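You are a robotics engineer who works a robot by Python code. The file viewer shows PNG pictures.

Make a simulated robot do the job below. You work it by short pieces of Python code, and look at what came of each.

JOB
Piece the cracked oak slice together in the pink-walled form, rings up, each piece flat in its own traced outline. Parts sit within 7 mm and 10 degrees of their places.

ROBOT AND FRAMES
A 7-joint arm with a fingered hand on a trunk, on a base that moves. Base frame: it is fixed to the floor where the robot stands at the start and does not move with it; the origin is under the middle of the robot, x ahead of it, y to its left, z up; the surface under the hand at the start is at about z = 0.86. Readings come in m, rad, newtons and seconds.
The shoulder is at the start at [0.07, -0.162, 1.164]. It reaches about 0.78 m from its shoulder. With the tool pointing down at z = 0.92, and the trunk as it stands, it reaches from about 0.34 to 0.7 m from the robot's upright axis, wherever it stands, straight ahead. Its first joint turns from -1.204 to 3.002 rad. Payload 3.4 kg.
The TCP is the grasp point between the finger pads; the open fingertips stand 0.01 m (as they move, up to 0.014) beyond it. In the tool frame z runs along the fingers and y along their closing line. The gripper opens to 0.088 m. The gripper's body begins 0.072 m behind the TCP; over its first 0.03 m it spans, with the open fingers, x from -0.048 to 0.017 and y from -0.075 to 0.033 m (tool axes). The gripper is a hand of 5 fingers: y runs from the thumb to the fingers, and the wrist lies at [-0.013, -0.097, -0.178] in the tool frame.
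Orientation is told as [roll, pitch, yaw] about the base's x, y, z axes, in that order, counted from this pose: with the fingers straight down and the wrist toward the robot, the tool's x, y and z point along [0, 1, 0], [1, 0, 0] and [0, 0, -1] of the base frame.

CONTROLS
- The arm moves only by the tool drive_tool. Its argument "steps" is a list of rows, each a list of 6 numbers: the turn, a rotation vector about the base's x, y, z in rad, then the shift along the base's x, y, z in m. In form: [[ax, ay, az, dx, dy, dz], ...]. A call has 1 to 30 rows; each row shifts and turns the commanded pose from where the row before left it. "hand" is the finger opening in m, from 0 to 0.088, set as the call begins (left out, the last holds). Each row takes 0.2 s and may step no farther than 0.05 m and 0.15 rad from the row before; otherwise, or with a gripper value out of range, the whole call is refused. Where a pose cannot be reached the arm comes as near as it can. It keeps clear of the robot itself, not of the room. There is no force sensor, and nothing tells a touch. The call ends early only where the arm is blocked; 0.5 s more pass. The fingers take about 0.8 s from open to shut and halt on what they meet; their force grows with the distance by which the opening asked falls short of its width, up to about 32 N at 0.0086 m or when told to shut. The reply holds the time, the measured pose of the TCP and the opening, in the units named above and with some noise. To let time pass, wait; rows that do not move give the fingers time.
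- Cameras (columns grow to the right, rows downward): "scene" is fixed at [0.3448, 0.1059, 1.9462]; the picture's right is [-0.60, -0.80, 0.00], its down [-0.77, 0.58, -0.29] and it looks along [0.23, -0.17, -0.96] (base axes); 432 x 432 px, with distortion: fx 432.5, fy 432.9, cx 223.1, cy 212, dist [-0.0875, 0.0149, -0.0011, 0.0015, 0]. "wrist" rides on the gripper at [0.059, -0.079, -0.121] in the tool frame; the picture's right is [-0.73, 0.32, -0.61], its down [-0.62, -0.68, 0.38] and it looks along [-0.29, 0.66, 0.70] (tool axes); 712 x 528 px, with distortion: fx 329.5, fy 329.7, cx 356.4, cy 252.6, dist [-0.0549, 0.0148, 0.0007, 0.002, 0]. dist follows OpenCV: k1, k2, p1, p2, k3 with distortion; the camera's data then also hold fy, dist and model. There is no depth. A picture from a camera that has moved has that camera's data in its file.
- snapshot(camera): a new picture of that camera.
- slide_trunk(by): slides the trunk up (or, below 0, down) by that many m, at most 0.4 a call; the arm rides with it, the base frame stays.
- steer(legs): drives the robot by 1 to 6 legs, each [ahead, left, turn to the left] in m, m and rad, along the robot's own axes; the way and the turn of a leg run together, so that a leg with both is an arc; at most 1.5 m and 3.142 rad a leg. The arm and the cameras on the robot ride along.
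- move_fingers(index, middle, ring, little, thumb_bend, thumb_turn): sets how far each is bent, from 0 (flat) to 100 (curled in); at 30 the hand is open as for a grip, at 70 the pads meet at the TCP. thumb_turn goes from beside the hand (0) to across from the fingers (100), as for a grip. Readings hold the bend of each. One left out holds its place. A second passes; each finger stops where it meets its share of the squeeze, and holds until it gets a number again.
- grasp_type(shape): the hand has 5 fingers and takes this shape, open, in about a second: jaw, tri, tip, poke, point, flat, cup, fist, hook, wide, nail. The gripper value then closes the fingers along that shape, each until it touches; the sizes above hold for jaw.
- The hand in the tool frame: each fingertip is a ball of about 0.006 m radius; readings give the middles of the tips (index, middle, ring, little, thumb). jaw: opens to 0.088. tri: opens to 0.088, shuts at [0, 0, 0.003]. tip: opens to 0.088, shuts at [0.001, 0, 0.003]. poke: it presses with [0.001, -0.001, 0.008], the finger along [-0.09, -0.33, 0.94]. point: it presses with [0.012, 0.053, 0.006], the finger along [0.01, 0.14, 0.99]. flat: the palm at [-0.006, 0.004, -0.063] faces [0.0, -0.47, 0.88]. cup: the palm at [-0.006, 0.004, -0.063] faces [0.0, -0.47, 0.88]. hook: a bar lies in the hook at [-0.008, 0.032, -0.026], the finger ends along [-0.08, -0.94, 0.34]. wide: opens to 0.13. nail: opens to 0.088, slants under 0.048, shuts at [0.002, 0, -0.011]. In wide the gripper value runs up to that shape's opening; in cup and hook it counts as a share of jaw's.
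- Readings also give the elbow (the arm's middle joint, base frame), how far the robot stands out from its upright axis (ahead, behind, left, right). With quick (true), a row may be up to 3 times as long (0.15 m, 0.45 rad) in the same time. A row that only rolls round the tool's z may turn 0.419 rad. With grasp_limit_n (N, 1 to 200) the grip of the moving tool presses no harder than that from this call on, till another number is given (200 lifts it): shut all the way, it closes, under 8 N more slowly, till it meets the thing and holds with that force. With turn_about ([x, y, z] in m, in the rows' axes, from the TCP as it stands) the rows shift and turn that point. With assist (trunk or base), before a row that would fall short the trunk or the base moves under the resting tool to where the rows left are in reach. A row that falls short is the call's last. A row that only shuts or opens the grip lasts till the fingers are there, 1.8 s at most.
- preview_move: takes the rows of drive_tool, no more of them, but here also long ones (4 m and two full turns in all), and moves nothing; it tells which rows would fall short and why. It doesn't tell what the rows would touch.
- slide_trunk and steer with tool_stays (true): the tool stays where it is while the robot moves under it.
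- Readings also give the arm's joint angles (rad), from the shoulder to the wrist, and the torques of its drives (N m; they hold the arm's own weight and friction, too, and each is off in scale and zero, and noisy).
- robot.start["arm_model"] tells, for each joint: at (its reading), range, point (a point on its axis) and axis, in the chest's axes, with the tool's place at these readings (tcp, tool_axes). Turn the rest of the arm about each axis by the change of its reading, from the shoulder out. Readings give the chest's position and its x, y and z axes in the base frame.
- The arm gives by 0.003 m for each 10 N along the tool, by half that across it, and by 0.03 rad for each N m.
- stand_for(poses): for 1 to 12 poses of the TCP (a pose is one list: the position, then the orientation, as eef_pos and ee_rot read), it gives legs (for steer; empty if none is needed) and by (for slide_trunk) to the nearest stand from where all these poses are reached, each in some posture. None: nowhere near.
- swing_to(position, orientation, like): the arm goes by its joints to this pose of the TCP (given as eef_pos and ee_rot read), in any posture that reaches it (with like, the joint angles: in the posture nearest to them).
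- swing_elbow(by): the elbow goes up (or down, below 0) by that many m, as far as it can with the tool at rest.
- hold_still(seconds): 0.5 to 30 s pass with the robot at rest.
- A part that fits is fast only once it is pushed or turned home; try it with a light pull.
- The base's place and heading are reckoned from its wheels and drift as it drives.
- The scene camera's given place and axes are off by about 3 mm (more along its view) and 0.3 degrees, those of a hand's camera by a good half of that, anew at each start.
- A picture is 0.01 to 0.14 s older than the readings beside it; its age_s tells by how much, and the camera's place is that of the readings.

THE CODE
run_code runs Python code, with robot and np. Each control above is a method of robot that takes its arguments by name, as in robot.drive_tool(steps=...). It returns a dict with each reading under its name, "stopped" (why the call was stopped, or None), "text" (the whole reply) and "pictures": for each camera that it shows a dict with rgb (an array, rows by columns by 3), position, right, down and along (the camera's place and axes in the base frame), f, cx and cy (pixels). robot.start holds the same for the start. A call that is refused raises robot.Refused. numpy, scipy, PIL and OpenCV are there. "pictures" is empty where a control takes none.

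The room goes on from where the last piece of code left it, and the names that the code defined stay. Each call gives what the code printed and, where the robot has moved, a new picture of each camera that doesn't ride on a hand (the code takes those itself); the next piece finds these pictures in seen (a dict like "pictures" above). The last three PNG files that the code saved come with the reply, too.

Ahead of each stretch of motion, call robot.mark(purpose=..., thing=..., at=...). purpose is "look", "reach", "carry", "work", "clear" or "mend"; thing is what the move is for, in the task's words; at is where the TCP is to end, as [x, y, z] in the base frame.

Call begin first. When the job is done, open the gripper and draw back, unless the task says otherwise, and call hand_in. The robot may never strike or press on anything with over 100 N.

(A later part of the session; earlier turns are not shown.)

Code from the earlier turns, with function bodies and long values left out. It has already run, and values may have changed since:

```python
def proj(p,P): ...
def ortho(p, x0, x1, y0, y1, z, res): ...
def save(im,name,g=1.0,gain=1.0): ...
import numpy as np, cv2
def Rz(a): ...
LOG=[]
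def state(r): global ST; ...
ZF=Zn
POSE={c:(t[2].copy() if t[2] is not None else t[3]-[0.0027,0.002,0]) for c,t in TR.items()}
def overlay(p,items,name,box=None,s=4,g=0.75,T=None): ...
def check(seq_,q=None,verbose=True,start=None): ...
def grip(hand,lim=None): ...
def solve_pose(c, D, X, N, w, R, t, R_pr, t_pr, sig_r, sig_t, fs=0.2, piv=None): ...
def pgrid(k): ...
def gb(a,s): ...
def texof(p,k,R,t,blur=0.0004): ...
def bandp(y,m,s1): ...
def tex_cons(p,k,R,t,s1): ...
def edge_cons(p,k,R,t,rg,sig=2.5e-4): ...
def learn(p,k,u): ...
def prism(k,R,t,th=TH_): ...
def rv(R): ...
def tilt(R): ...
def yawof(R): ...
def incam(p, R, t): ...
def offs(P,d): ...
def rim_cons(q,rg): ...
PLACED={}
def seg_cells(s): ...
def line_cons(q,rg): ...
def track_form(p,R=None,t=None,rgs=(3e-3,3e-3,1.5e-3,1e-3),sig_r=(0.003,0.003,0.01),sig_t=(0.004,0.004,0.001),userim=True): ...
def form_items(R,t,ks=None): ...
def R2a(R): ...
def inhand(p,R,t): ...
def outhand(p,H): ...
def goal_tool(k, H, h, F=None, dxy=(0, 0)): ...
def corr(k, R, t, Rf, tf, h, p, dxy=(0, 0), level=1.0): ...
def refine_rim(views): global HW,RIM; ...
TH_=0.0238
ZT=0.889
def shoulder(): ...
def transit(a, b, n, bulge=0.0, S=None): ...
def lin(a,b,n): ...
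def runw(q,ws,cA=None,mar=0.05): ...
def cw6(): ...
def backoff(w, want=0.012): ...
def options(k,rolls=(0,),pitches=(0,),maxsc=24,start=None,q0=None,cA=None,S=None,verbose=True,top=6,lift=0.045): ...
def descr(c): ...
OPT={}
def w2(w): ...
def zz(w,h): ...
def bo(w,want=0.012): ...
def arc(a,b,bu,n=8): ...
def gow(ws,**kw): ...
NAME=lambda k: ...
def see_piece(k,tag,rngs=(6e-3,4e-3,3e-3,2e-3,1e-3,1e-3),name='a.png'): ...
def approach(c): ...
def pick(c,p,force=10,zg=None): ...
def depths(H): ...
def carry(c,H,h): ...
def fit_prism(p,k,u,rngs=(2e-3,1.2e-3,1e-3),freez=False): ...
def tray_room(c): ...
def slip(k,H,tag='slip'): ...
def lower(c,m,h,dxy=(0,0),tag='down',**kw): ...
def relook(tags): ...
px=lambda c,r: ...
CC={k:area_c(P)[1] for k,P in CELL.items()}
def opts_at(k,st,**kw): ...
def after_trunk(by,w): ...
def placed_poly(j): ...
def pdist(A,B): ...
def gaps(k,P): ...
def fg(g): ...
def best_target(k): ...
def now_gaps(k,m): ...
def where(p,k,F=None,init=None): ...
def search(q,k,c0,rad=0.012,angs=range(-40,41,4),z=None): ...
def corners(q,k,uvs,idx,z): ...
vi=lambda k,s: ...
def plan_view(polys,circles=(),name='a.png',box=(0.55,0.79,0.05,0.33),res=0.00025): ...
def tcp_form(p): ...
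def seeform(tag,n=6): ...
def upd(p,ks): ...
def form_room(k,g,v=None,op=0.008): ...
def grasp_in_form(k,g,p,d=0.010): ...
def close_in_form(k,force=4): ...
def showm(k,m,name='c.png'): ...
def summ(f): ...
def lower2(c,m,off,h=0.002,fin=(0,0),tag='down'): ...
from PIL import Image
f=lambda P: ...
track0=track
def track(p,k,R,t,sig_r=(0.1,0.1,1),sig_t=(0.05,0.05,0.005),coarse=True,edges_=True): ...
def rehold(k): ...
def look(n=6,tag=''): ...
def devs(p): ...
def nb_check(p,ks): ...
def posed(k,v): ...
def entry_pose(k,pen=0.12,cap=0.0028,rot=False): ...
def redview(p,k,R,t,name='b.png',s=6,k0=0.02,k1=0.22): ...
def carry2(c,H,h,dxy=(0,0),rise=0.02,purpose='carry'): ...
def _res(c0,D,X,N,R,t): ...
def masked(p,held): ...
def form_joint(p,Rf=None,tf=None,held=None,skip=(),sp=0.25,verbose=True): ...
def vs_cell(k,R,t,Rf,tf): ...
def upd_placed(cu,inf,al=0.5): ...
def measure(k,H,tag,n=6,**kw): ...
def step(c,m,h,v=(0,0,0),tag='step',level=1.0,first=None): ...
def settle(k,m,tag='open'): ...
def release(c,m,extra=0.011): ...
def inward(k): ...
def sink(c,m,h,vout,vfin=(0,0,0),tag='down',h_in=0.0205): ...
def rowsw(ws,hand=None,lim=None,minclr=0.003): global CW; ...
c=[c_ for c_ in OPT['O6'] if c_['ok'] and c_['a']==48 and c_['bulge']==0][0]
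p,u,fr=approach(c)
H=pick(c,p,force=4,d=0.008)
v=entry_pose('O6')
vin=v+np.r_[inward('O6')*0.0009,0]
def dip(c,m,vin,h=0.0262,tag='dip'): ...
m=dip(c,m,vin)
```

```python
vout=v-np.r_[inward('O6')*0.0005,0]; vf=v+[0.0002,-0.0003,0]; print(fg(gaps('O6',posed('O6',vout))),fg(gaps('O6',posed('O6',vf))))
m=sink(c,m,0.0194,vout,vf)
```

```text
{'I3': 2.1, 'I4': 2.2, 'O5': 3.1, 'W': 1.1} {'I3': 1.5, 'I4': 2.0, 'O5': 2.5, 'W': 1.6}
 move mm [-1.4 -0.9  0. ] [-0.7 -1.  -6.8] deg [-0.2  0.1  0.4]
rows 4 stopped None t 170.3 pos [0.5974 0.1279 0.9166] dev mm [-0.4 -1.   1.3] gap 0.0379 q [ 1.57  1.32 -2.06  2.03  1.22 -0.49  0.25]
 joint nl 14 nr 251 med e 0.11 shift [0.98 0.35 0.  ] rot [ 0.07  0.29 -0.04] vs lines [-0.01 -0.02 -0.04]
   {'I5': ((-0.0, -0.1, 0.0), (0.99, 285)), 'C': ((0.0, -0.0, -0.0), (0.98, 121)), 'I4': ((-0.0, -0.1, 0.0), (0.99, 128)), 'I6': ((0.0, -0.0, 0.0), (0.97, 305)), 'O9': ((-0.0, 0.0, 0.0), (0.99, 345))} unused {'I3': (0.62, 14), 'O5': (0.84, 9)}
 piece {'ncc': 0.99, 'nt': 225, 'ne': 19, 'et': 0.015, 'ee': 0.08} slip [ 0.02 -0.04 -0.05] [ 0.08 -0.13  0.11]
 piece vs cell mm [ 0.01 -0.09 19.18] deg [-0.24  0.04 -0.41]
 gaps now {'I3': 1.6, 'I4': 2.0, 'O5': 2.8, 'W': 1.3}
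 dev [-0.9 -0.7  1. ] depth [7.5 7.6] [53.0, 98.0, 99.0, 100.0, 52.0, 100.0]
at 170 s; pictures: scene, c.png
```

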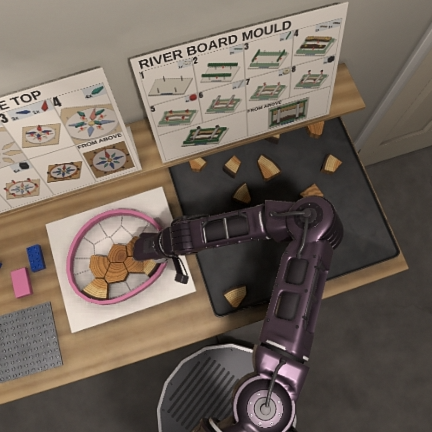

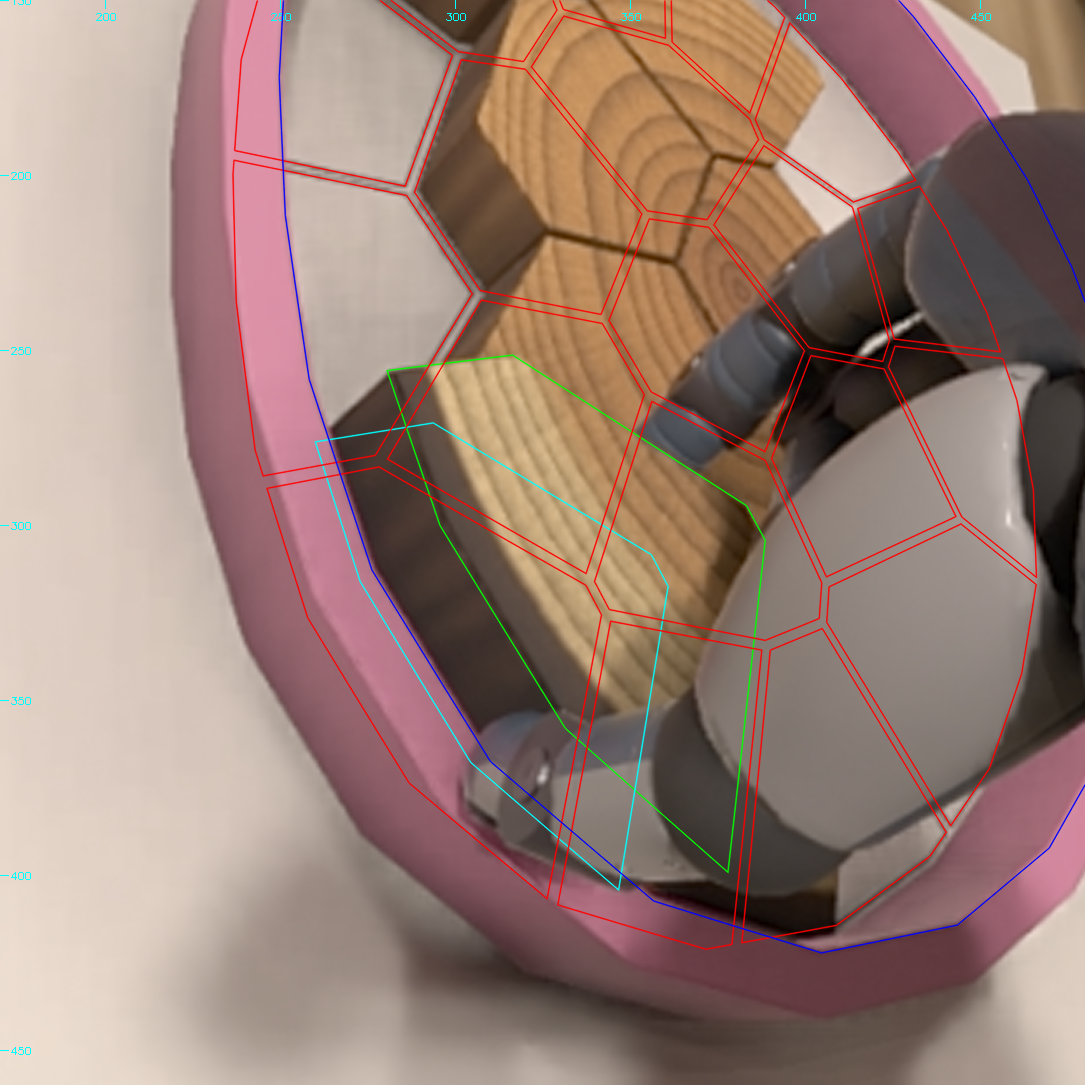

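```python
p=release(c,m)
for k in ['O4','O8']:
    OPT[k]=options(k,top=3); entry_pose(k)
    for c_ in OPT[k][:4]: descr(c_); 
    print()
```

```text
grip t 171.6 None gap 0.0566 index [-0.0001  0.0331  0.0043] thumb [-0.0002 -0.0345  0.0025] bend [45.0, 93.0, 96.0, 97.0, 44.0, 100.0] pos [0.5974, 0.1279, 0.9169]
 joint nl 17 nr 242 med e 0.10 shift [0.87 0.42 0.04] rot [ 0.05  0.31 -0.01] vs lines [ 0.02 -0.02 -0.02]
   {'I5': ((-0.0, -0.0, -0.0), (0.99, 285)), 'C': ((0.0, -0.0, 0.0), (0.98, 98)), 'I4': ((-0.1, -0.0, -0.1), (0.99, 192)), 'I6': ((0.1, -0.0, 0.0), (0.97, 305)), 'I3': ((0.1, 0.0, -0.0), (0.82, 53)), 'O9': ((0.0, 0.0, -0.0), (0.99, 345))} unused {'O5': (0.5, 8)}
 free fit {'ncc': 0.99, 'nt': 261, 'ne': 32, 'et': 0.011, 'ee': 0.092}
 piece vs cell mm [ 1.01 -0.39  0.48] deg [ 0.13 -0.4   0.93]
 lies at [ 1.01 -0.41] deg 0.97 {'I3': 0.6, 'I4': 1.2, 'O5': 1.1, 'W': 2.1}
O4  ok  pick   22 place  -75 ro   0 pi   0 bu 1 dev  6 sc 14 s -9 w 47 drop 2 clr  27 mar 0.05 trav  6.9 err   0   0 cost 30.6 ['I3', 'W']
 entry O4 [ 0.51 -0.18  0.  ] {'I3': 1.4, 'O5': 1.4, 'W': 1.3}
O4  ok  pick   22 place  -75 ro   0 pi   0 bu 1 dev  6 sc 14 s -9 w 47 drop 2 clr  27 mar 0.05 trav  6.9 err   0   0 cost 30.6 ['I3', 'W']
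O4  ok  pick   22 place  -75 ro   0 pi   0 bu 0 dev  6 sc 14 s -9 w 47 drop 2 clr  30 mar 0.05 trav  7.1 err   0   0 cost 30.7 ['I3', 'W']
O4  ok  pick   25 place  -72 ro   0 pi   0 bu 1 dev  9 sc 20 s -9 w 47 drop 2 clr  26 mar 0.05 trav  7.2 err   0   0 cost 36.6 ['I3', 'W']
O4  ok  pick   25 place  -72 ro   0 pi   0 bu 0 dev  9 sc 20 s -9 w 47 drop 2 clr  29 mar 0.05 trav  7.3 err   0   0 cost 36.6 ['I3', 'W']

O8  ok  pick   56 place  -21 ro   0 pi   0 bu 1 dev  5 sc  5 s  0 w 36 drop 2 clr  63 mar 0.05 trav  9.7 err   0   0 cost 24.0 ['I5', 'W']
 entry O8 [ 0.26 -0.1   0.01] {'I5': 2.0, 'O9': 2.9, 'W': 2.0}
O8  ok  pick   56 place  -21 ro   0 pi   0 bu 1 dev  5 sc  5 s  0 w 36 drop 2 clr  63 mar 0.05 trav  9.7 err   0   0 cost 24.0 ['I5', 'W']
O8  ok  pick   53 place  -24 ro   0 pi   0 bu 1 dev  6 sc  6 s  0 w 36 drop 2 clr  64 mar 0.05 trav  9.5 err   0   0 cost 24.2 ['I5', 'W']
O8  ok  pick   56 place  -21 ro   0 pi   0 bu 0 dev  5 sc  5 s  0 w 36 drop 2 clr 123 mar 0.05 trav 10.1 err   0   0 cost 24.3 ['I5', 'W']
O8  ok  pick   53 place  -24 ro   0 pi   0 bu 0 dev  6 sc  6 s  0 w 36 drop 2 clr 123 mar 0.05 trav  9.9 err   0   0 cost 24.5 ['I5', 'W']
at 172 s; pictures: scene, d.png
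```

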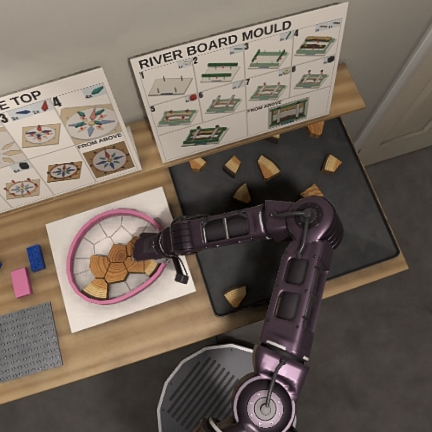

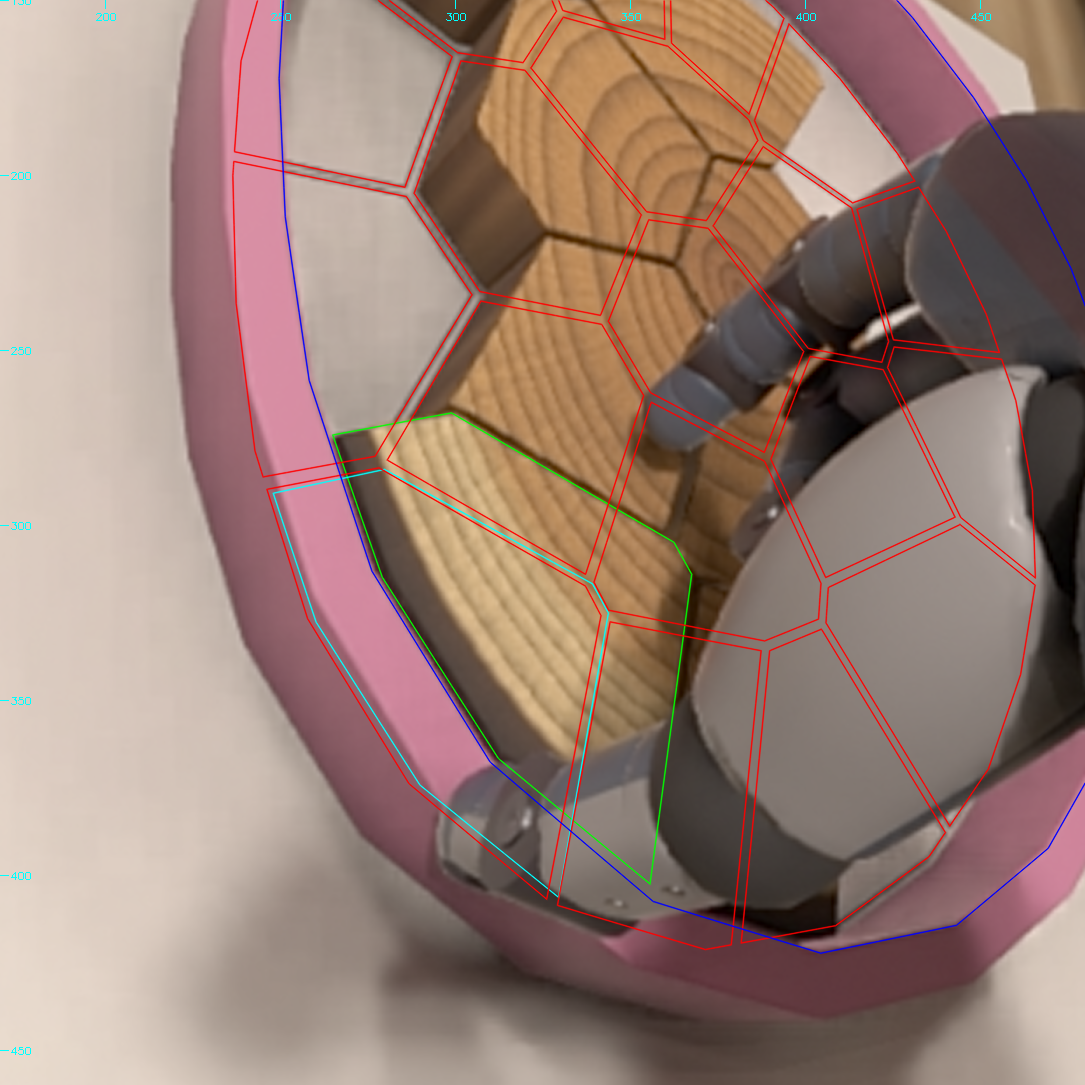

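```python
c=OPT['O8'][0]; descr(c)
p,u,fr=approach(c); print(tray_room(c),devs(p)); save(p['rgb'],'b.png',g=0.7)
```

```text
O8  ok  pick   56 place  -21 ro   0 pi   0 bu 1 dev  5 sc  5 s  0 w 36 drop 2 clr  63 mar 0.05 trav  9.7 err   0   0 cost 24.0 ['I5', 'W']
rows 14 stopped None t 175.8 pos [ 0.4539 -0.2523  0.9674] dev mm [-0.4 -2.7  2.4] rot dev [ 0.004 -0.    -0.   ] gap 0.0564 q [ 1.56  2.   -1.85  1.27  2.34 -1.28 -1.66]
 prism [-0.1   0.16] deg 0.31 grow -0.00 fit 1.00 0.10
seen O8 [ 0.4512 -0.2494  1.3229] moved mm [-2.2  0.7] deg -1.0 fit 1.00 0.15 free z 0.8875 bark -0.5
(np.float64(0.03286085007576638), 'I2') [-1.2 -1.9  2.3]
at 176 s; pictures: scene, a.png, b.png
```

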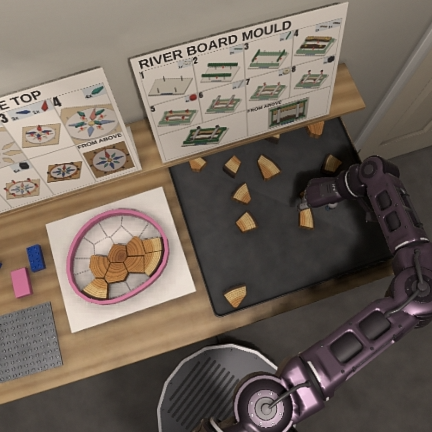

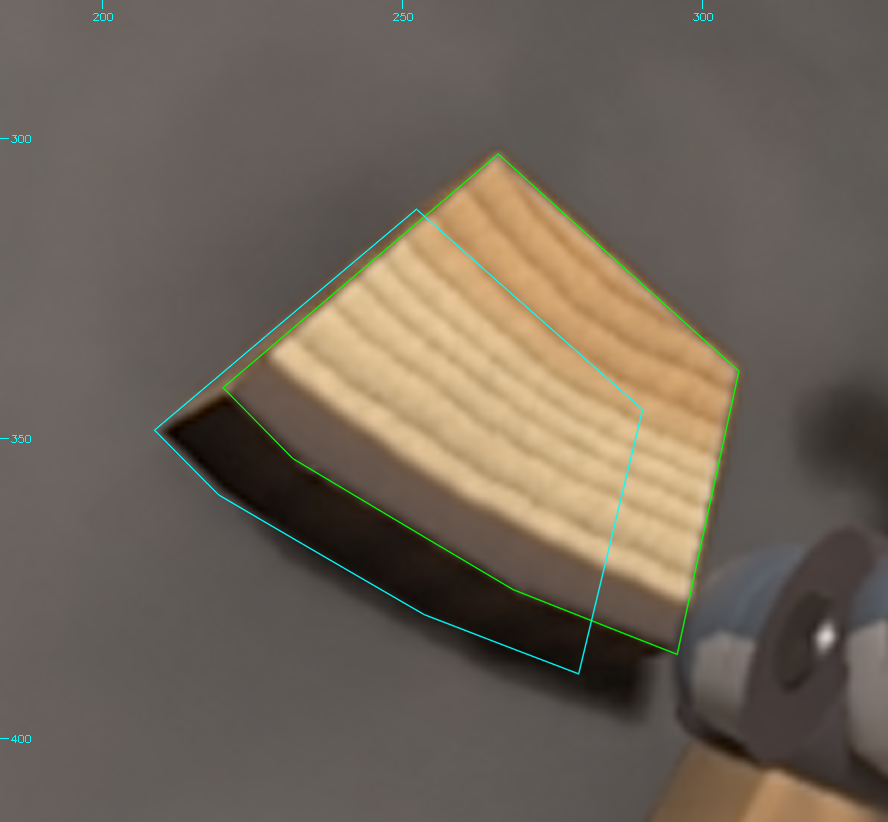

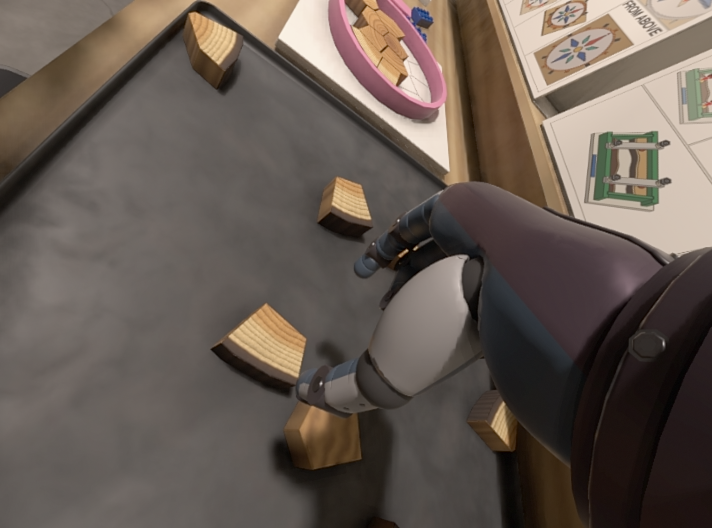

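```python
H=pick(c,p,force=4,d=0.008); print(devs(LOG[-1]))
```

```text
rows 5 stopped None t 177.4 pos [ 0.4531 -0.2484  0.8831] dev mm [-0.2 -1.4  0.7] rot dev [ 0.005 -0.001 -0.004] gap 0.0531 q [ 1.74  1.92 -2.28  1.16  2.48 -1.11 -1.85]
grip t 179.2 None gap 0.0306 index [0.0001 0.0202 0.0038] thumb [ 0.0003 -0.0239  0.0023] bend [56.0, 97.0, 98.0, 99.0, 54.0, 100.0] pos [0.453, -0.248, 0.8832]
 held {'ncc': 0.99, 'nt': 164, 'ne': 30, 'et': 0.015, 'ee': 0.059, 'sd': array([11.24, 10.01,  6.79,  0.51,  0.27,  0.78])} moved mm [ 0.9 -0.7 -2.2] deg 1.1 tilt [ 0.23 -0.32] depth mm [8.4 6.9]
[-0.2 -1.4 -0.2]
at 179 s; pictures: scene, b.png
```

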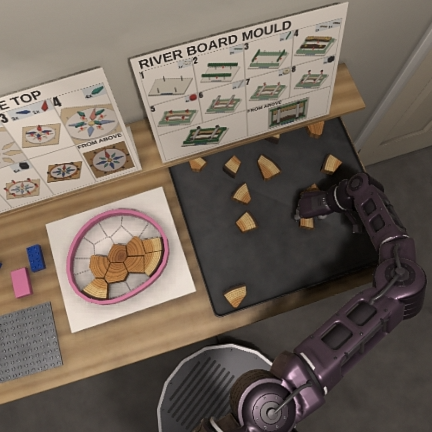

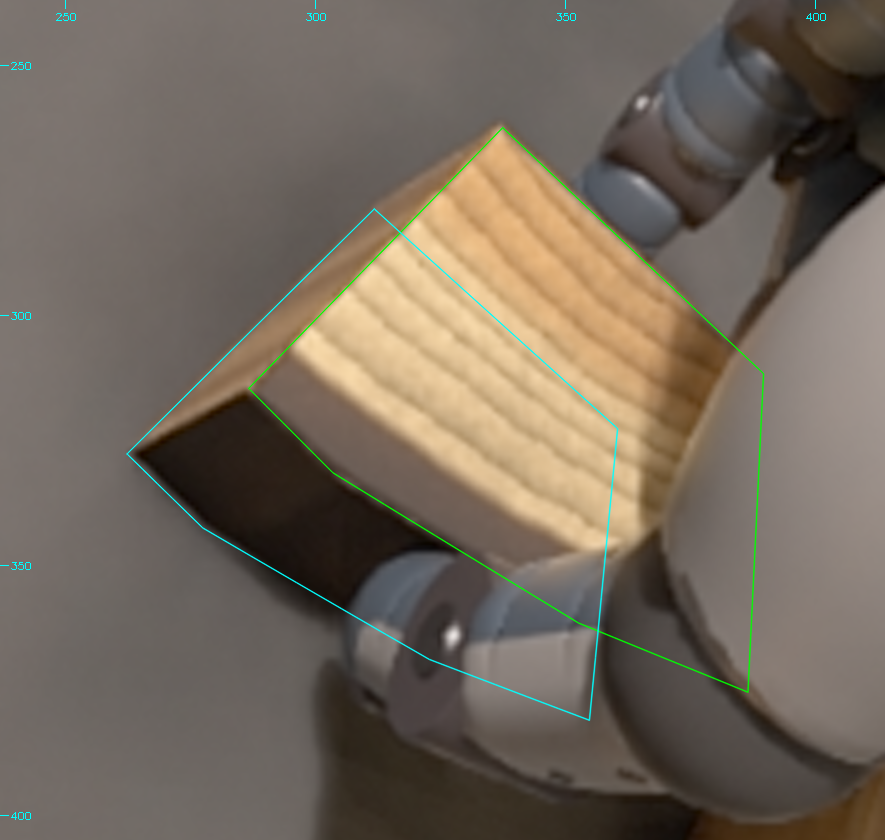

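```python
m=carry2(c,H,0.032)
```

```text
rows 19 stopped None t 184.1 pos [0.5924 0.2356 0.9313] dev mm [-0.7 -1.5  3.5] rot dev [ 0.    -0.002 -0.003] gap 0.0316 q [ 1.85  0.48 -2.39  2.14  0.91 -1.35  2.5 ]
 joint nl 74 nr 237 med e 0.11 shift [ 1.87 -0.31  0.14] rot [ 0.03 -0.06 -0.01] vs lines [ 0.03 -0.02  0.  ]
   {'I5': ((0.0, -0.1, 0.1), (0.98, 68)), 'C': ((0.1, -0.0, 0.1), (0.99, 112)), 'I6': ((0.0, -0.1, -0.0), (0.99, 305)), 'O9': ((0.0, 0.0, -0.1), (0.99, 345)), 'O6': ((0.1, 0.0, -0.0), (0.89, 59))} unused {'I4': (0.57, 11), 'I3': (0.37, 3), 'O5': (0.4, 5)}
 piece {'ncc': 0.99, 'nt': 170, 'ne': 27, 'et': 0.016, 'ee': 0.065} slip [0.82 0.18 0.9 ] [-1.18  1.44  3.14]
 piece vs cell mm [-0.57  0.01 31.56] deg [ 0.94 -1.8  -3.32]
 gap 0.0316 depth [6.8 6.3] dev [-0.2 -1.   1.9]
 gaps now {'I5': 1.2, 'O9': 2.0, 'W': 0.4}
at 184 s; pictures: scene, c.png
```

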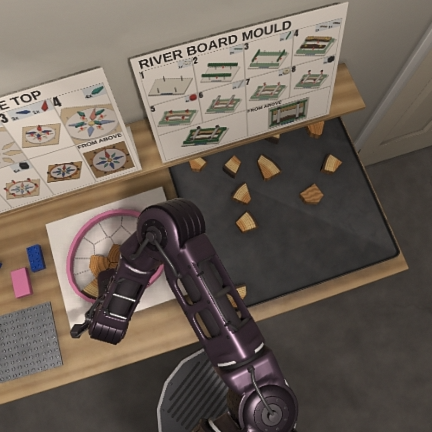

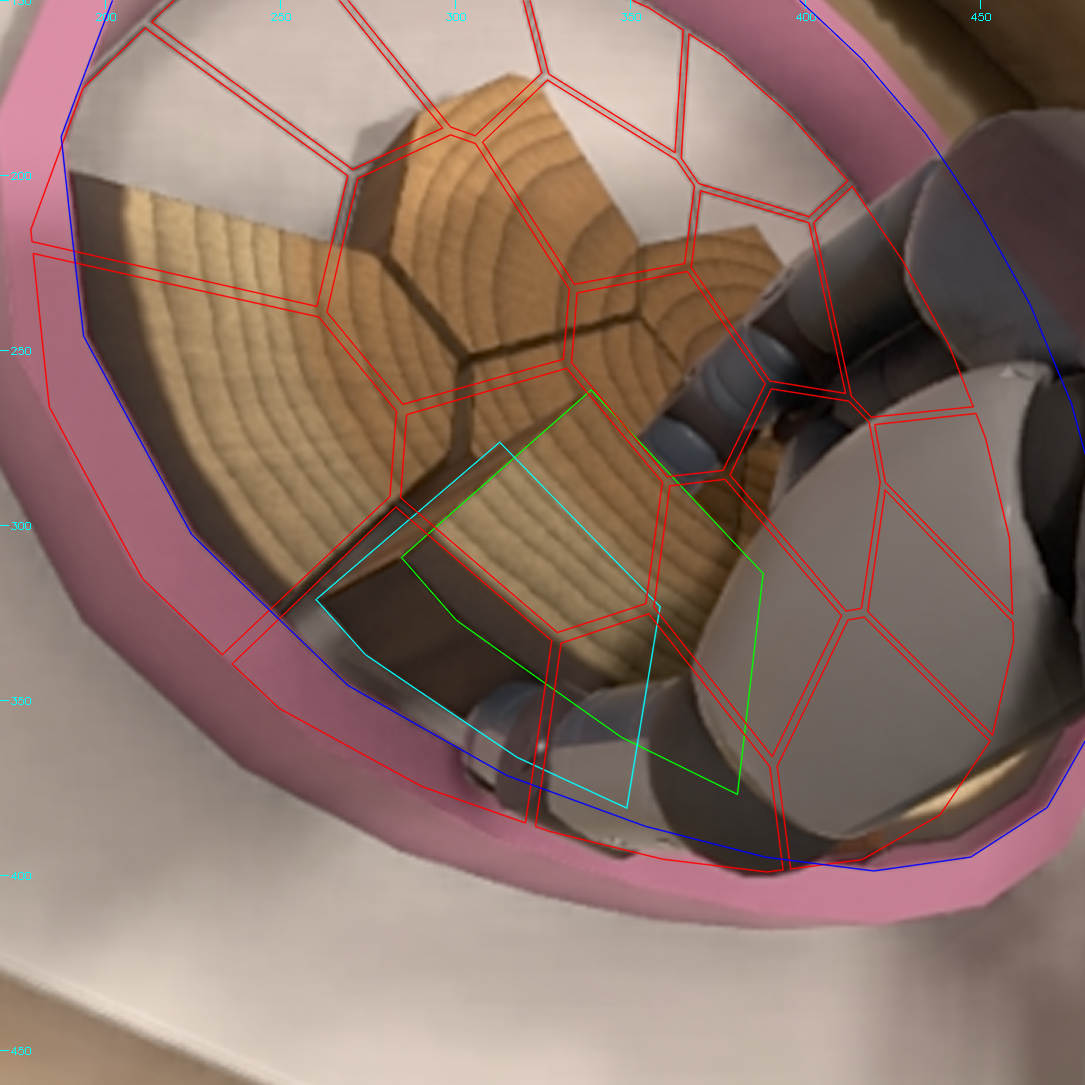

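```python
v=entry_pose('O8'); vin=v+np.r_[inward('O8')*0.0008,0]; print(fg(gaps('O8',posed('O8',vin))))
m=dip(c,m,vin,h=0.0265)
```

```text
entry O8 [ 0.26 -0.1   0.01] {'I5': 2.0, 'O9': 2.9, 'W': 2.0}
{'I5': 1.2, 'O9': 2.7, 'W': 2.8}
 move mm [ 1.5 -0.4 -5.1] deg [ 3.3 -1.5  1.4]
rows 3 stopped None t 185.1 pos [0.5932 0.2354 0.925 ] dev mm [-1.5 -1.4  2.3] gap 0.031 q [ 1.85  0.48 -2.4   2.13  0.9  -1.31  2.42]
 joint nl 69 nr 249 med e 0.11 shift [0.73 0.22 0.97] rot [ 0.09 -0.05 -0.01] vs lines [ 0.01 -0.03  0.02]
   {'I5': ((0.0, -0.1, 0.0), (0.97, 74)), 'C': ((0.1, -0.1, 0.0), (0.99, 70)), 'I6': ((0.0, -0.1, 0.0), (0.99, 305)), 'O9': ((0.0, -0.0, -0.1), (0.99, 345)), 'O6': ((0.2, 0.1, -0.1), (0.99, 104))} unused {'I4': (0.35, 1), 'I3': (0.44, 2), 'O5': (0.42, 3)}
 piece {'ncc': 0.99, 'nt': 175, 'ne': 29, 'et': 0.015, 'ee': 0.1} slip [-0.4   0.11 -0.08] [ 0.23 -0.21 -1.33]
 piece vs cell mm [ 0.71 -0.99 26.74] deg [-0.09  0.35  1.64]
 gaps now {'I5': 0.9, 'O9': 3.1, 'W': 2.0}
 dev [-1.6 -0.7  3. ] depth [6.8 6.3] [56.0, 98.0, 100.0, 100.0, 55.0, 100.0]
at 185 s; pictures: scene, c.png
```

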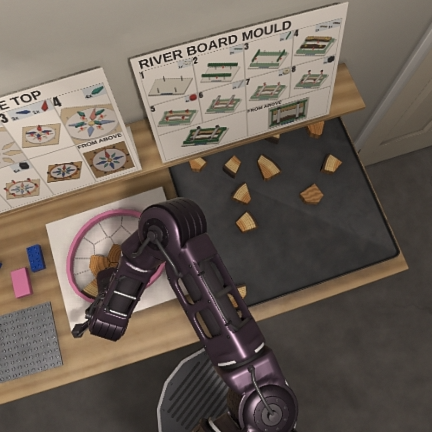

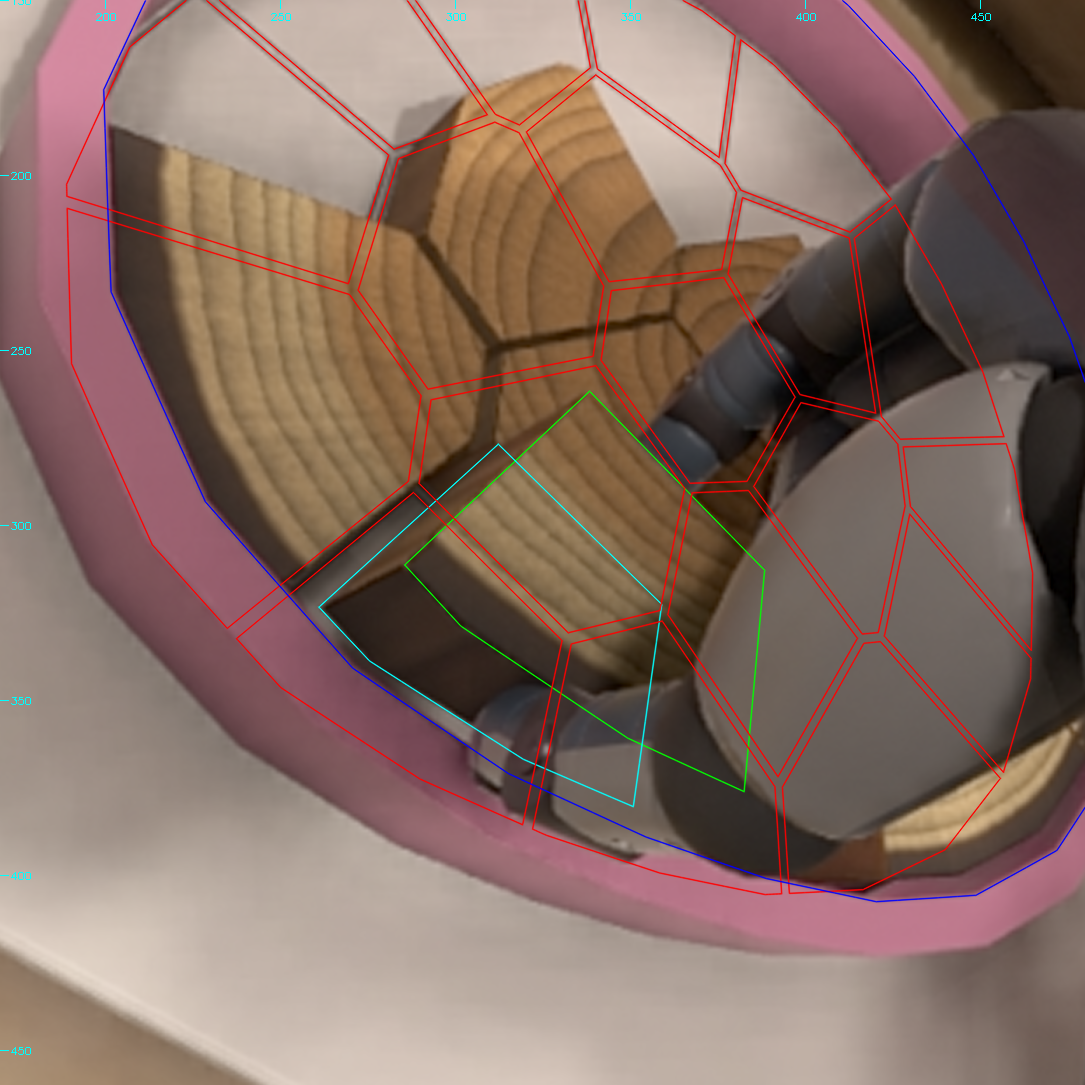

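```python
vout=v-np.r_[inward('O8')*0.0002,0]; vf=v+[0.0002,0.0006,0]; print(fg(gaps('O8',posed('O8',vout))),fg(gaps('O8',posed('O8',vf))))
m=sink(c,m,0.0185,vout,vf)
```

```text
{'I5': 2.2, 'O9': 3.0, 'W': 1.8} {'I5': 2.1, 'O9': 2.3, 'W': 1.8}
 move mm [-0.6  0.9  0. ] [-0.2  1.5 -8.2] deg [-1.6  0.2 -0.3]
rows 4 stopped None t 186.2 pos [0.5928 0.2375 0.9175] dev mm [-1.6 -0.7  3. ] gap 0.031 q [ 1.82  0.47 -2.39  2.1   0.9  -1.32  2.44]
 joint nl 71 nr 227 med e 0.09 shift [ 1.11 -0.16  0.18] rot [ 0.08 -0.09 -0.1 ] vs lines [ 0.   -0.04  0.02]
   {'I5': ((0.0, -0.1, 0.0), (0.96, 78)), 'C': ((0.0, -0.0, -0.0), (0.94, 83)), 'I6': ((0.0, -0.0, 0.0), (0.99, 305)), 'O9': ((0.0, -0.1, 0.0), (0.99, 345)), 'O6': ((0.2, 0.1, -0.0), (0.99, 98))} unused {'O5': (0.35, 7)}
 piece {'ncc': 0.99, 'nt': 172, 'ne': 27, 'et': 0.016, 'ee': 0.094} slip [-0.04 -0.05 -0.09] [ 0.06 -0.26 -0.01]
 piece vs cell mm [ 0.4   0.95 18.23] deg [-0.23  0.59  0.17]
 gaps now {'I5': 2.5, 'O9': 2.1, 'W': 1.3}
 dev [-1.2 -0.5  1.8] depth [6.8 6.5] [56.0, 98.0, 100.0, 100.0, 55.0, 100.0]
at 186 s; pictures: scene, c.png
```

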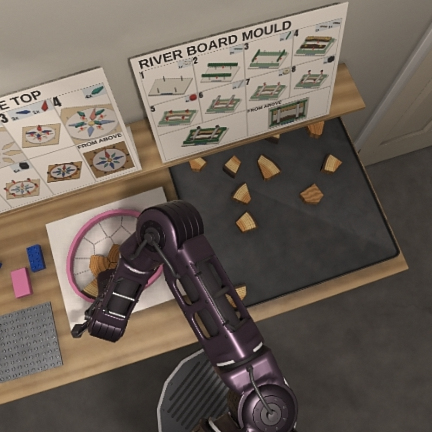

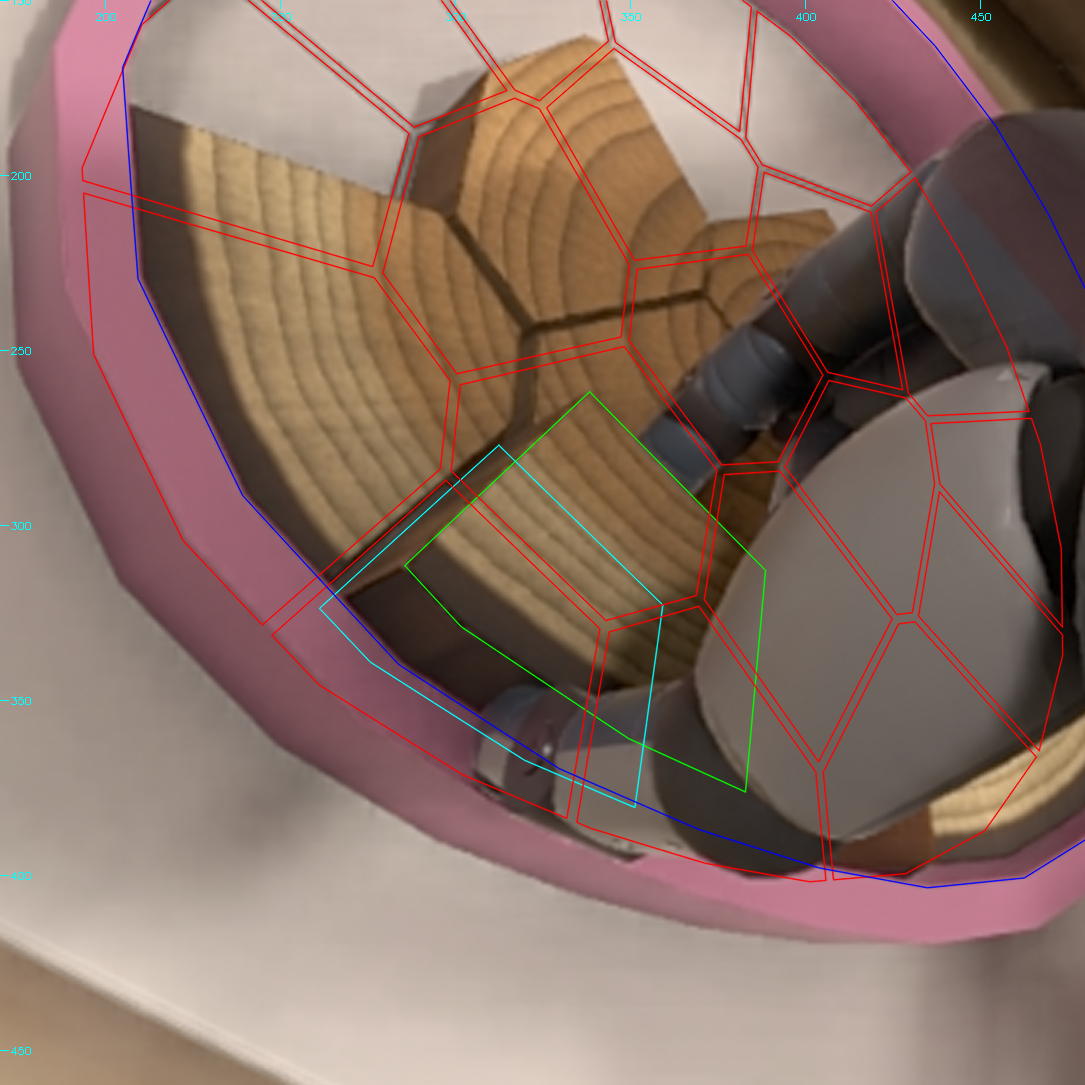

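```python
p=release(c,m); entry_pose('O7')
for k in ['O4','O10','O2','O1']:
    OPT[k]=options(k,top=3)
    for c_ in OPT[k][:4]: descr(c_); 
    print()
```

```text
grip t 187.6 None gap 0.0487 index [-0.0008  0.03    0.0042] thumb [ 0.0001 -0.0304  0.0033] bend [48.0, 93.0, 96.0, 97.0, 48.0, 100.0] pos [0.5929, 0.2375, 0.9178]
 joint nl 68 nr 221 med e 0.08 shift [ 1.14 -0.22  0.23] rot [ 0.08 -0.07 -0.1 ] vs lines [-0.   -0.02  0.04]
   {'I5': ((0.1, -0.1, 0.0), (0.92, 174)), 'C': ((0.0, -0.0, 0.0), (0.94, 59)), 'I6': ((0.0, -0.0, 0.0), (0.99, 305)), 'O9': ((0.0, 0.0, 0.0), (0.99, 345)), 'O6': ((0.1, 0.0, 0.0), (0.98, 93))} unused {'I4': (0.37, 1), 'O5': (0.49, 4)}
 free fit {'ncc': 0.95, 'nt': 212, 'ne': 38, 'et': 0.032, 'ee': 0.092}
 piece vs cell mm [-0.3   4.43  2.65] deg [-0.47  1.41 -2.  ]
 lies at [0.48 3.54] deg -1.63 {'I5': 3.0, 'O9': -0.1, 'W': 0.6}
 entry O7 [-0.    0.22 -0.01] {'I4': 1.7, 'I5': 1.8, 'O6': 2.8, 'O8': 5.0, 'W': 1.7}
O4  ok  pick   22 place  -75 ro   0 pi   0 bu 1 dev  6 sc 14 s -9 w 47 drop 2 clr  27 mar 0.05 trav  9.6 err   0   0 cost 32.4 ['I3', 'W']
O4  ok  pick   22 place  -75 ro   0 pi   0 bu 1 dev  6 sc 14 s -9 w 47 drop 2 clr  27 mar 0.05 trav  9.6 err   0   0 cost 32.4 ['I3', 'W']
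O4  ok  pick   22 place  -75 ro   0 pi   0 bu 0 dev  6 sc 14 s -9 w 47 drop 2 clr  30 mar 0.05 trav  9.8 err   0   0 cost 32.6 ['I3', 'W']
O4  ok  pick   25 place  -72 ro   0 pi   0 bu 1 dev  9 sc 20 s -9 w 47 drop 2 clr  26 mar 0.05 trav  9.9 err   0   0 cost 38.4 ['I3', 'W']
O4  ok  pick   25 place  -72 ro   0 pi   0 bu 0 dev  9 sc 20 s -9 w 47 drop 2 clr  29 mar 0.05 trav 10.1 err   0   0 cost 38.6 ['I3', 'W']

O10 BAD pick   99 place  -81 ro   0 pi   0 bu 1 dev 10 sc 10 s  0 w 47 drop 2 clr  47 mar 0.05 trav 15.8 err   7   9 cost 142.2 ['I6', 'W']
O10 BAD pick   99 place  -81 ro   0 pi   0 bu 1 dev 10 sc 10 s  0 w 47 drop 2 clr  47 mar 0.05 trav 15.8 err   7   9 cost 142.2 ['I6', 'W']
O10 BAD pick   96 place  -84 ro   0 pi   0 bu 1 dev  7 sc  7 s  0 w 47 drop 2 clr  50 mar 0.05 trav 15.1 err   4  13 cost 142.7 ['I6', 'W']
O10 BAD pick   99 place  -81 ro   0 pi   0 bu 0 dev 10 sc 10 s  0 w 47 drop 2 clr  47 mar 0.05 trav 16.5 err   7   9 cost 142.7 ['I6', 'W']
O10 BAD pick   96 place  -84 ro   0 pi   0 bu 0 dev  7 sc  7 s  0 w 47 drop 2 clr  51 mar 0.05 trav 15.7 err   4  13 cost 143.1 ['I6', 'W']

O2  BAD pick   -4 place   -9 ro   0 pi   0 bu 1 dev 20 sc 20 s  0 w 40 drop 2 clr  14 mar 0.05 trav  7.9 err  70  61 cost 208.2 ['I2', 'W']
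O2  BAD pick   -4 place   -9 ro   0 pi   0 bu 1 dev 20 sc 20 s  0 w 40 drop 2 clr  14 mar 0.05 trav  7.9 err  70  61 cost 208.2 ['I2', 'W']
O2  BAD pick    2 place   -3 ro   0 pi   0 bu 0 dev 14 sc 14 s  0 w 40 drop 2 clr  10 mar 0.05 trav  9.0 err  93  78 cost 226.2 ['I2', 'W']
O2  BAD pick   -1 place   -6 ro   0 pi   0 bu 0 dev 17 sc 17 s  0 w 40 drop 2 clr  12 mar 0.05 trav  9.0 err  91  70 cost 226.4 ['I2', 'W']
O2  BAD pick   -4 place   -9 ro   0 pi   0 bu 0 dev 20 sc 20 s  0 w 40 drop 2 clr  14 mar 0.05 trav  8.9 err  88  63 cost 226.9 ['I2', 'W']

O1  BAD pick  -59 place  -78 ro   0 pi   0 bu 1 dev 14 sc 14 s  0 w 44 drop 0 clr -52 mar 0.05 trav  7.3 err   0   3 cost 127.2 ['O12', 'O2']
O1  BAD pick  -59 place  -78 ro   0 pi   0 bu 1 dev 14 sc 14 s  0 w 44 drop 0 clr -52 mar 0.05 trav  7.3 err   0   3 cost 127.2 ['O12', 'O2']
O1  BAD pick  -56 place  -75 ro   0 pi   0 bu 1 dev 17 sc 17 s  0 w 44 drop 0 clr -52 mar 0.05 trav  7.3 err   0   0 cost 127.6 ['O12', 'O2']
O1  BAD pick  -53 place  -72 ro   0 pi   0 bu 1 dev 20 sc 20 s  0 w 44 drop 0 clr -52 mar 0.05 trav  7.3 err   0   0 cost 130.6 ['O12', 'O2']
O1  BAD pick  -62 place  -81 ro   0 pi   0 bu 1 dev 11 sc 11 s  0 w 44 drop 0 clr -52 mar 0.05 trav  7.3 err   0  15 cost 137.0 ['O12', 'O2']
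at 188 s; pictures: scene, d.png
```

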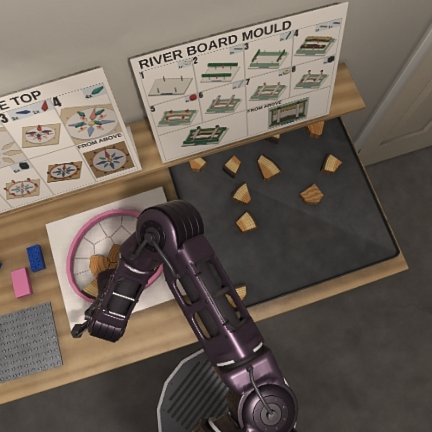

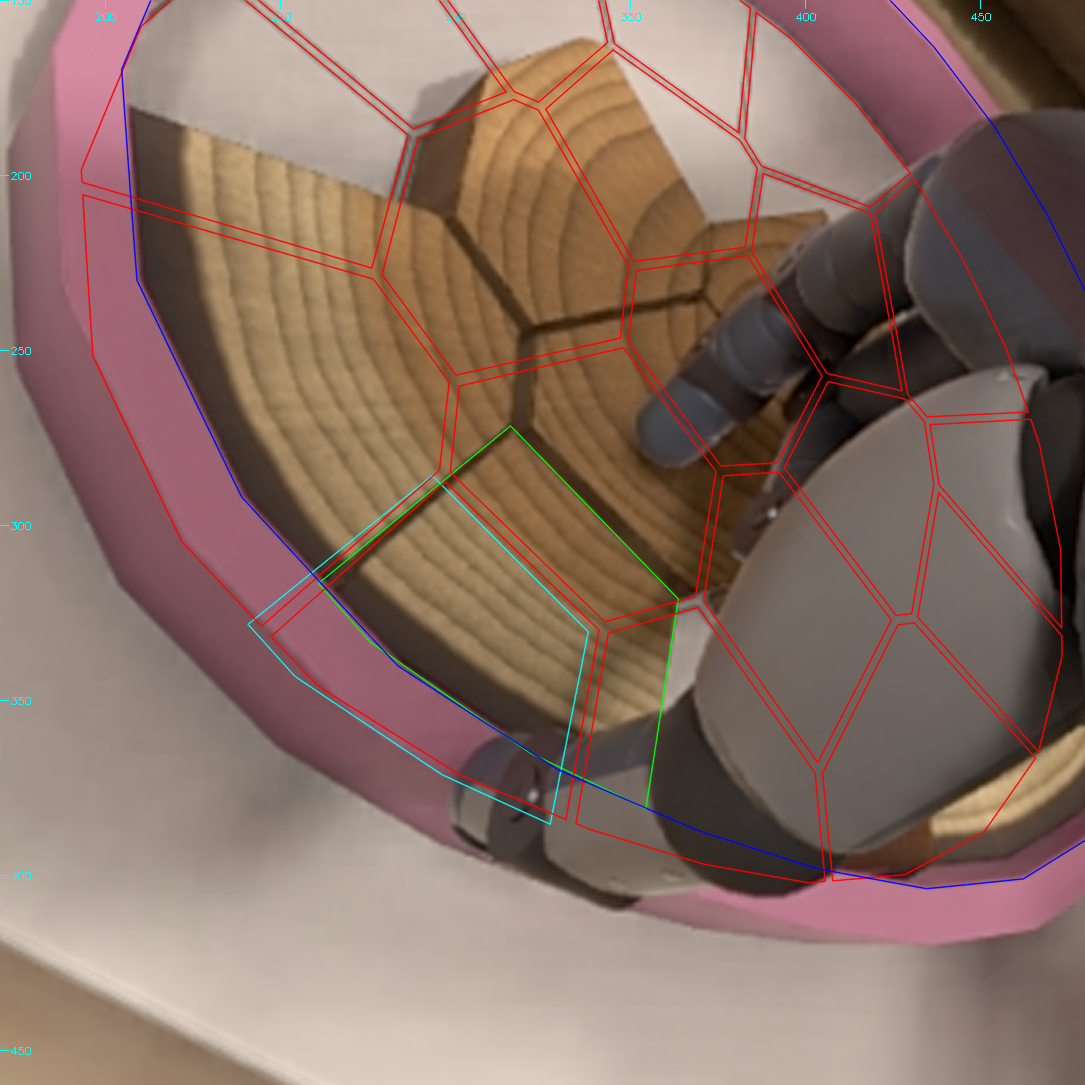

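```python
def refit(p,k,v0,Rf,tf,name='d.png'):
    best=[]
    for dx,dy in [(0,0),(1,0),(-1,0),(0,1),(0,-1),(0,2),(2,0),(-2,0),(0,-2)]:
        R0=Rf@Rz(v0[2]); t0_=Rf@np.r_[v0[:2]+[dx*1e-3,dy*1e-3],ZF+TH_]+tf
        try: R,t,inf=track0(p,k,R0,t0_,(0.001,0.001,1),(0.05,0.05,0.0001),False,True)
        except Exception: continue
        best.append((inf['ncc']-inf['et']+0.001*inf['ne']+0.0003*inf['nt'],R,t,inf))
    best.sort(key=lambda b:-b[0]); _,R,t,inf=best[0]
    print(' flat fit',{a:inf[a] for a in('ncc','nt','ne','et','ee')}); vs_cell(k,R,t,Rf,tf)
    R1,t1,inf1=track0(p,k,R,t,(0.05,0.05,1),(0.05,0.05,0.005),False,True)
    print(' free fit',{a:inf1[a] for a in('ncc','nt','ne','et','ee')}); vs_cell(k,R1,t1,Rf,tf)
    l=Rf.T@(t-tf); PLACED[k]=(Rz(yawof(Rf.T@R)),np.r_[l[:2],ZF+TH_]); print(' lies at',((l[:2]-CC[k])*1e3).round(2),'deg %.2f'%np.degrees(yawof(PLACED[k][0])),fg(gaps(k,placed_poly(k))))
    overlay(p,prism(k,R,t)[:1],name,s=6,g=0.7)
refit(p,'O8',np.r_[CC['O8']+[0.0004,0.001],0],*p['F'])
```

```text
flat fit {'ncc': 0.99, 'nt': 210, 'ne': 38, 'et': 0.023, 'ee': 0.078}
 piece vs cell mm [0.29 2.   0.01] deg [ 0.   -0.01 -0.93]
 free fit {'ncc': 0.99, 'nt': 211, 'ne': 39, 'et': 0.016, 'ee': 0.052}
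 piece vs cell mm [ 0.33  1.95 -0.1 ] deg [ 0.33 -0.36 -0.73]
 lies at [0.29 2.  ] deg -0.93 {'I5': 2.7, 'O9': 1.4, 'W': 1.1}
at 188 s; pictures: d.png
```

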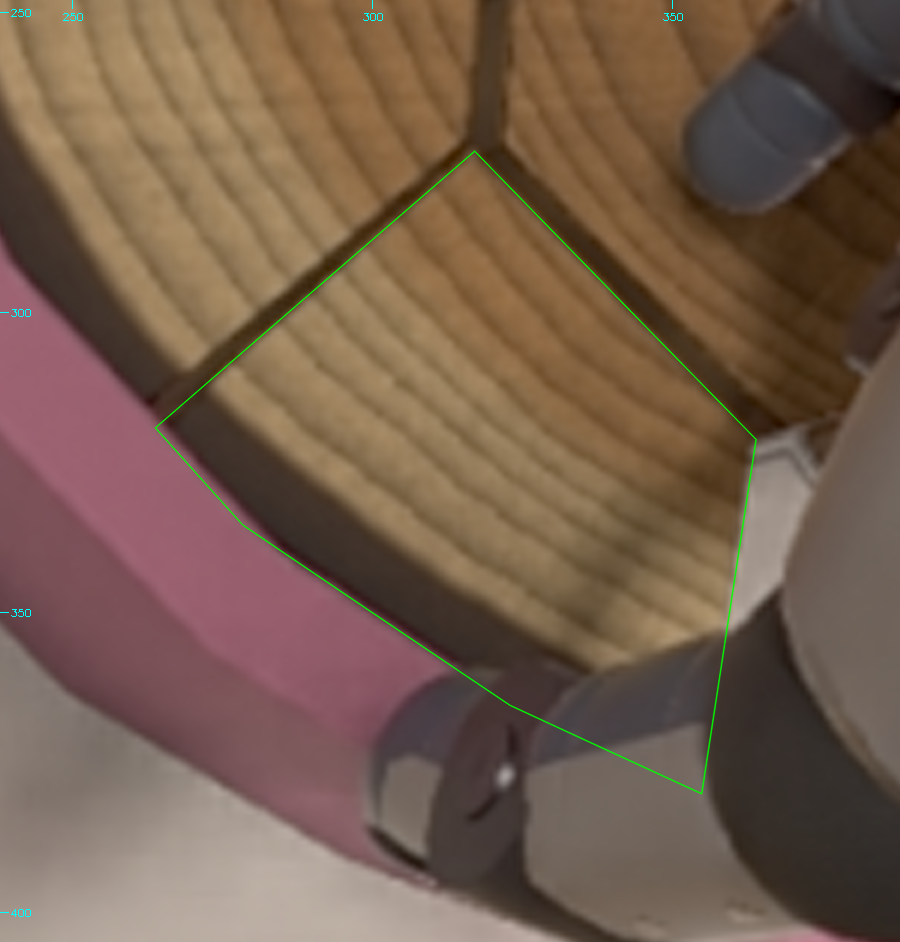

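```python
def settle(k,m,tag='open'):
    p=look(6,tag+k); PLACED[k]=None; Rf,tf,fi=track_form(p,m[3],m[4])
    Rf,tf,cu,inf=form_joint(p,Rf,tf,skip=(k,)); upd_placed(cu,inf); p['F']=(Rf,tf); p['placed']=list(PLACED)
    l=m[3].T@(m[2]-m[4]); refit(p,k,np.r_[l[:2],yawof(m[3].T@m[1])],Rf,tf)
    return p
def tiles(k,xy,r=0.05,pics=None):
    out=[]
    for i,p_ in enumerate(pics or LOG):
        X=np.r_[xy,ZT]; d=X-np.array(p_['position'])
        if d@np.array(p_['along'])<0.05: continue
        uv=np.asarray(proj(p_,X[None]))[0]
        if not(0<uv[0]<712 and 0<uv[1]<528): continue
        o=ortho(p_,xy[0]-r,xy[0]+r,xy[1]-r,xy[1]+r,ZT,0.0005); o=o[0] if isinstance(o,tuple) else o
        o=np.clip(255*(np.clip(o,0,255)/255)**0.6,0,255).astype(np.uint8).copy(); cv2.putText(o,'%d %s'%(i,p_['tag']),(2,14),0,0.45,(0,255,255),1); out.append(o)
    return out
def sheet(T,name,nc=7):
    while len(T)%nc: T.append(np.zeros_like(T[0]))
    Image.fromarray(np.vstack([np.hstack(T[i:i+nc]) for i in range(0,len(T),nc)])).save(name)
for k,nm in [('O12','a.png'),('I1','b.png'),('O7','c.png')]:
    T=tiles(k,POSE[k][:2]); print(k,len(T))
    if T: sheet(T[:42],nm)
```

```text
O12 25
I1 15
O7 33
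at 188 s; pictures: a.png, b.png, c.png
```

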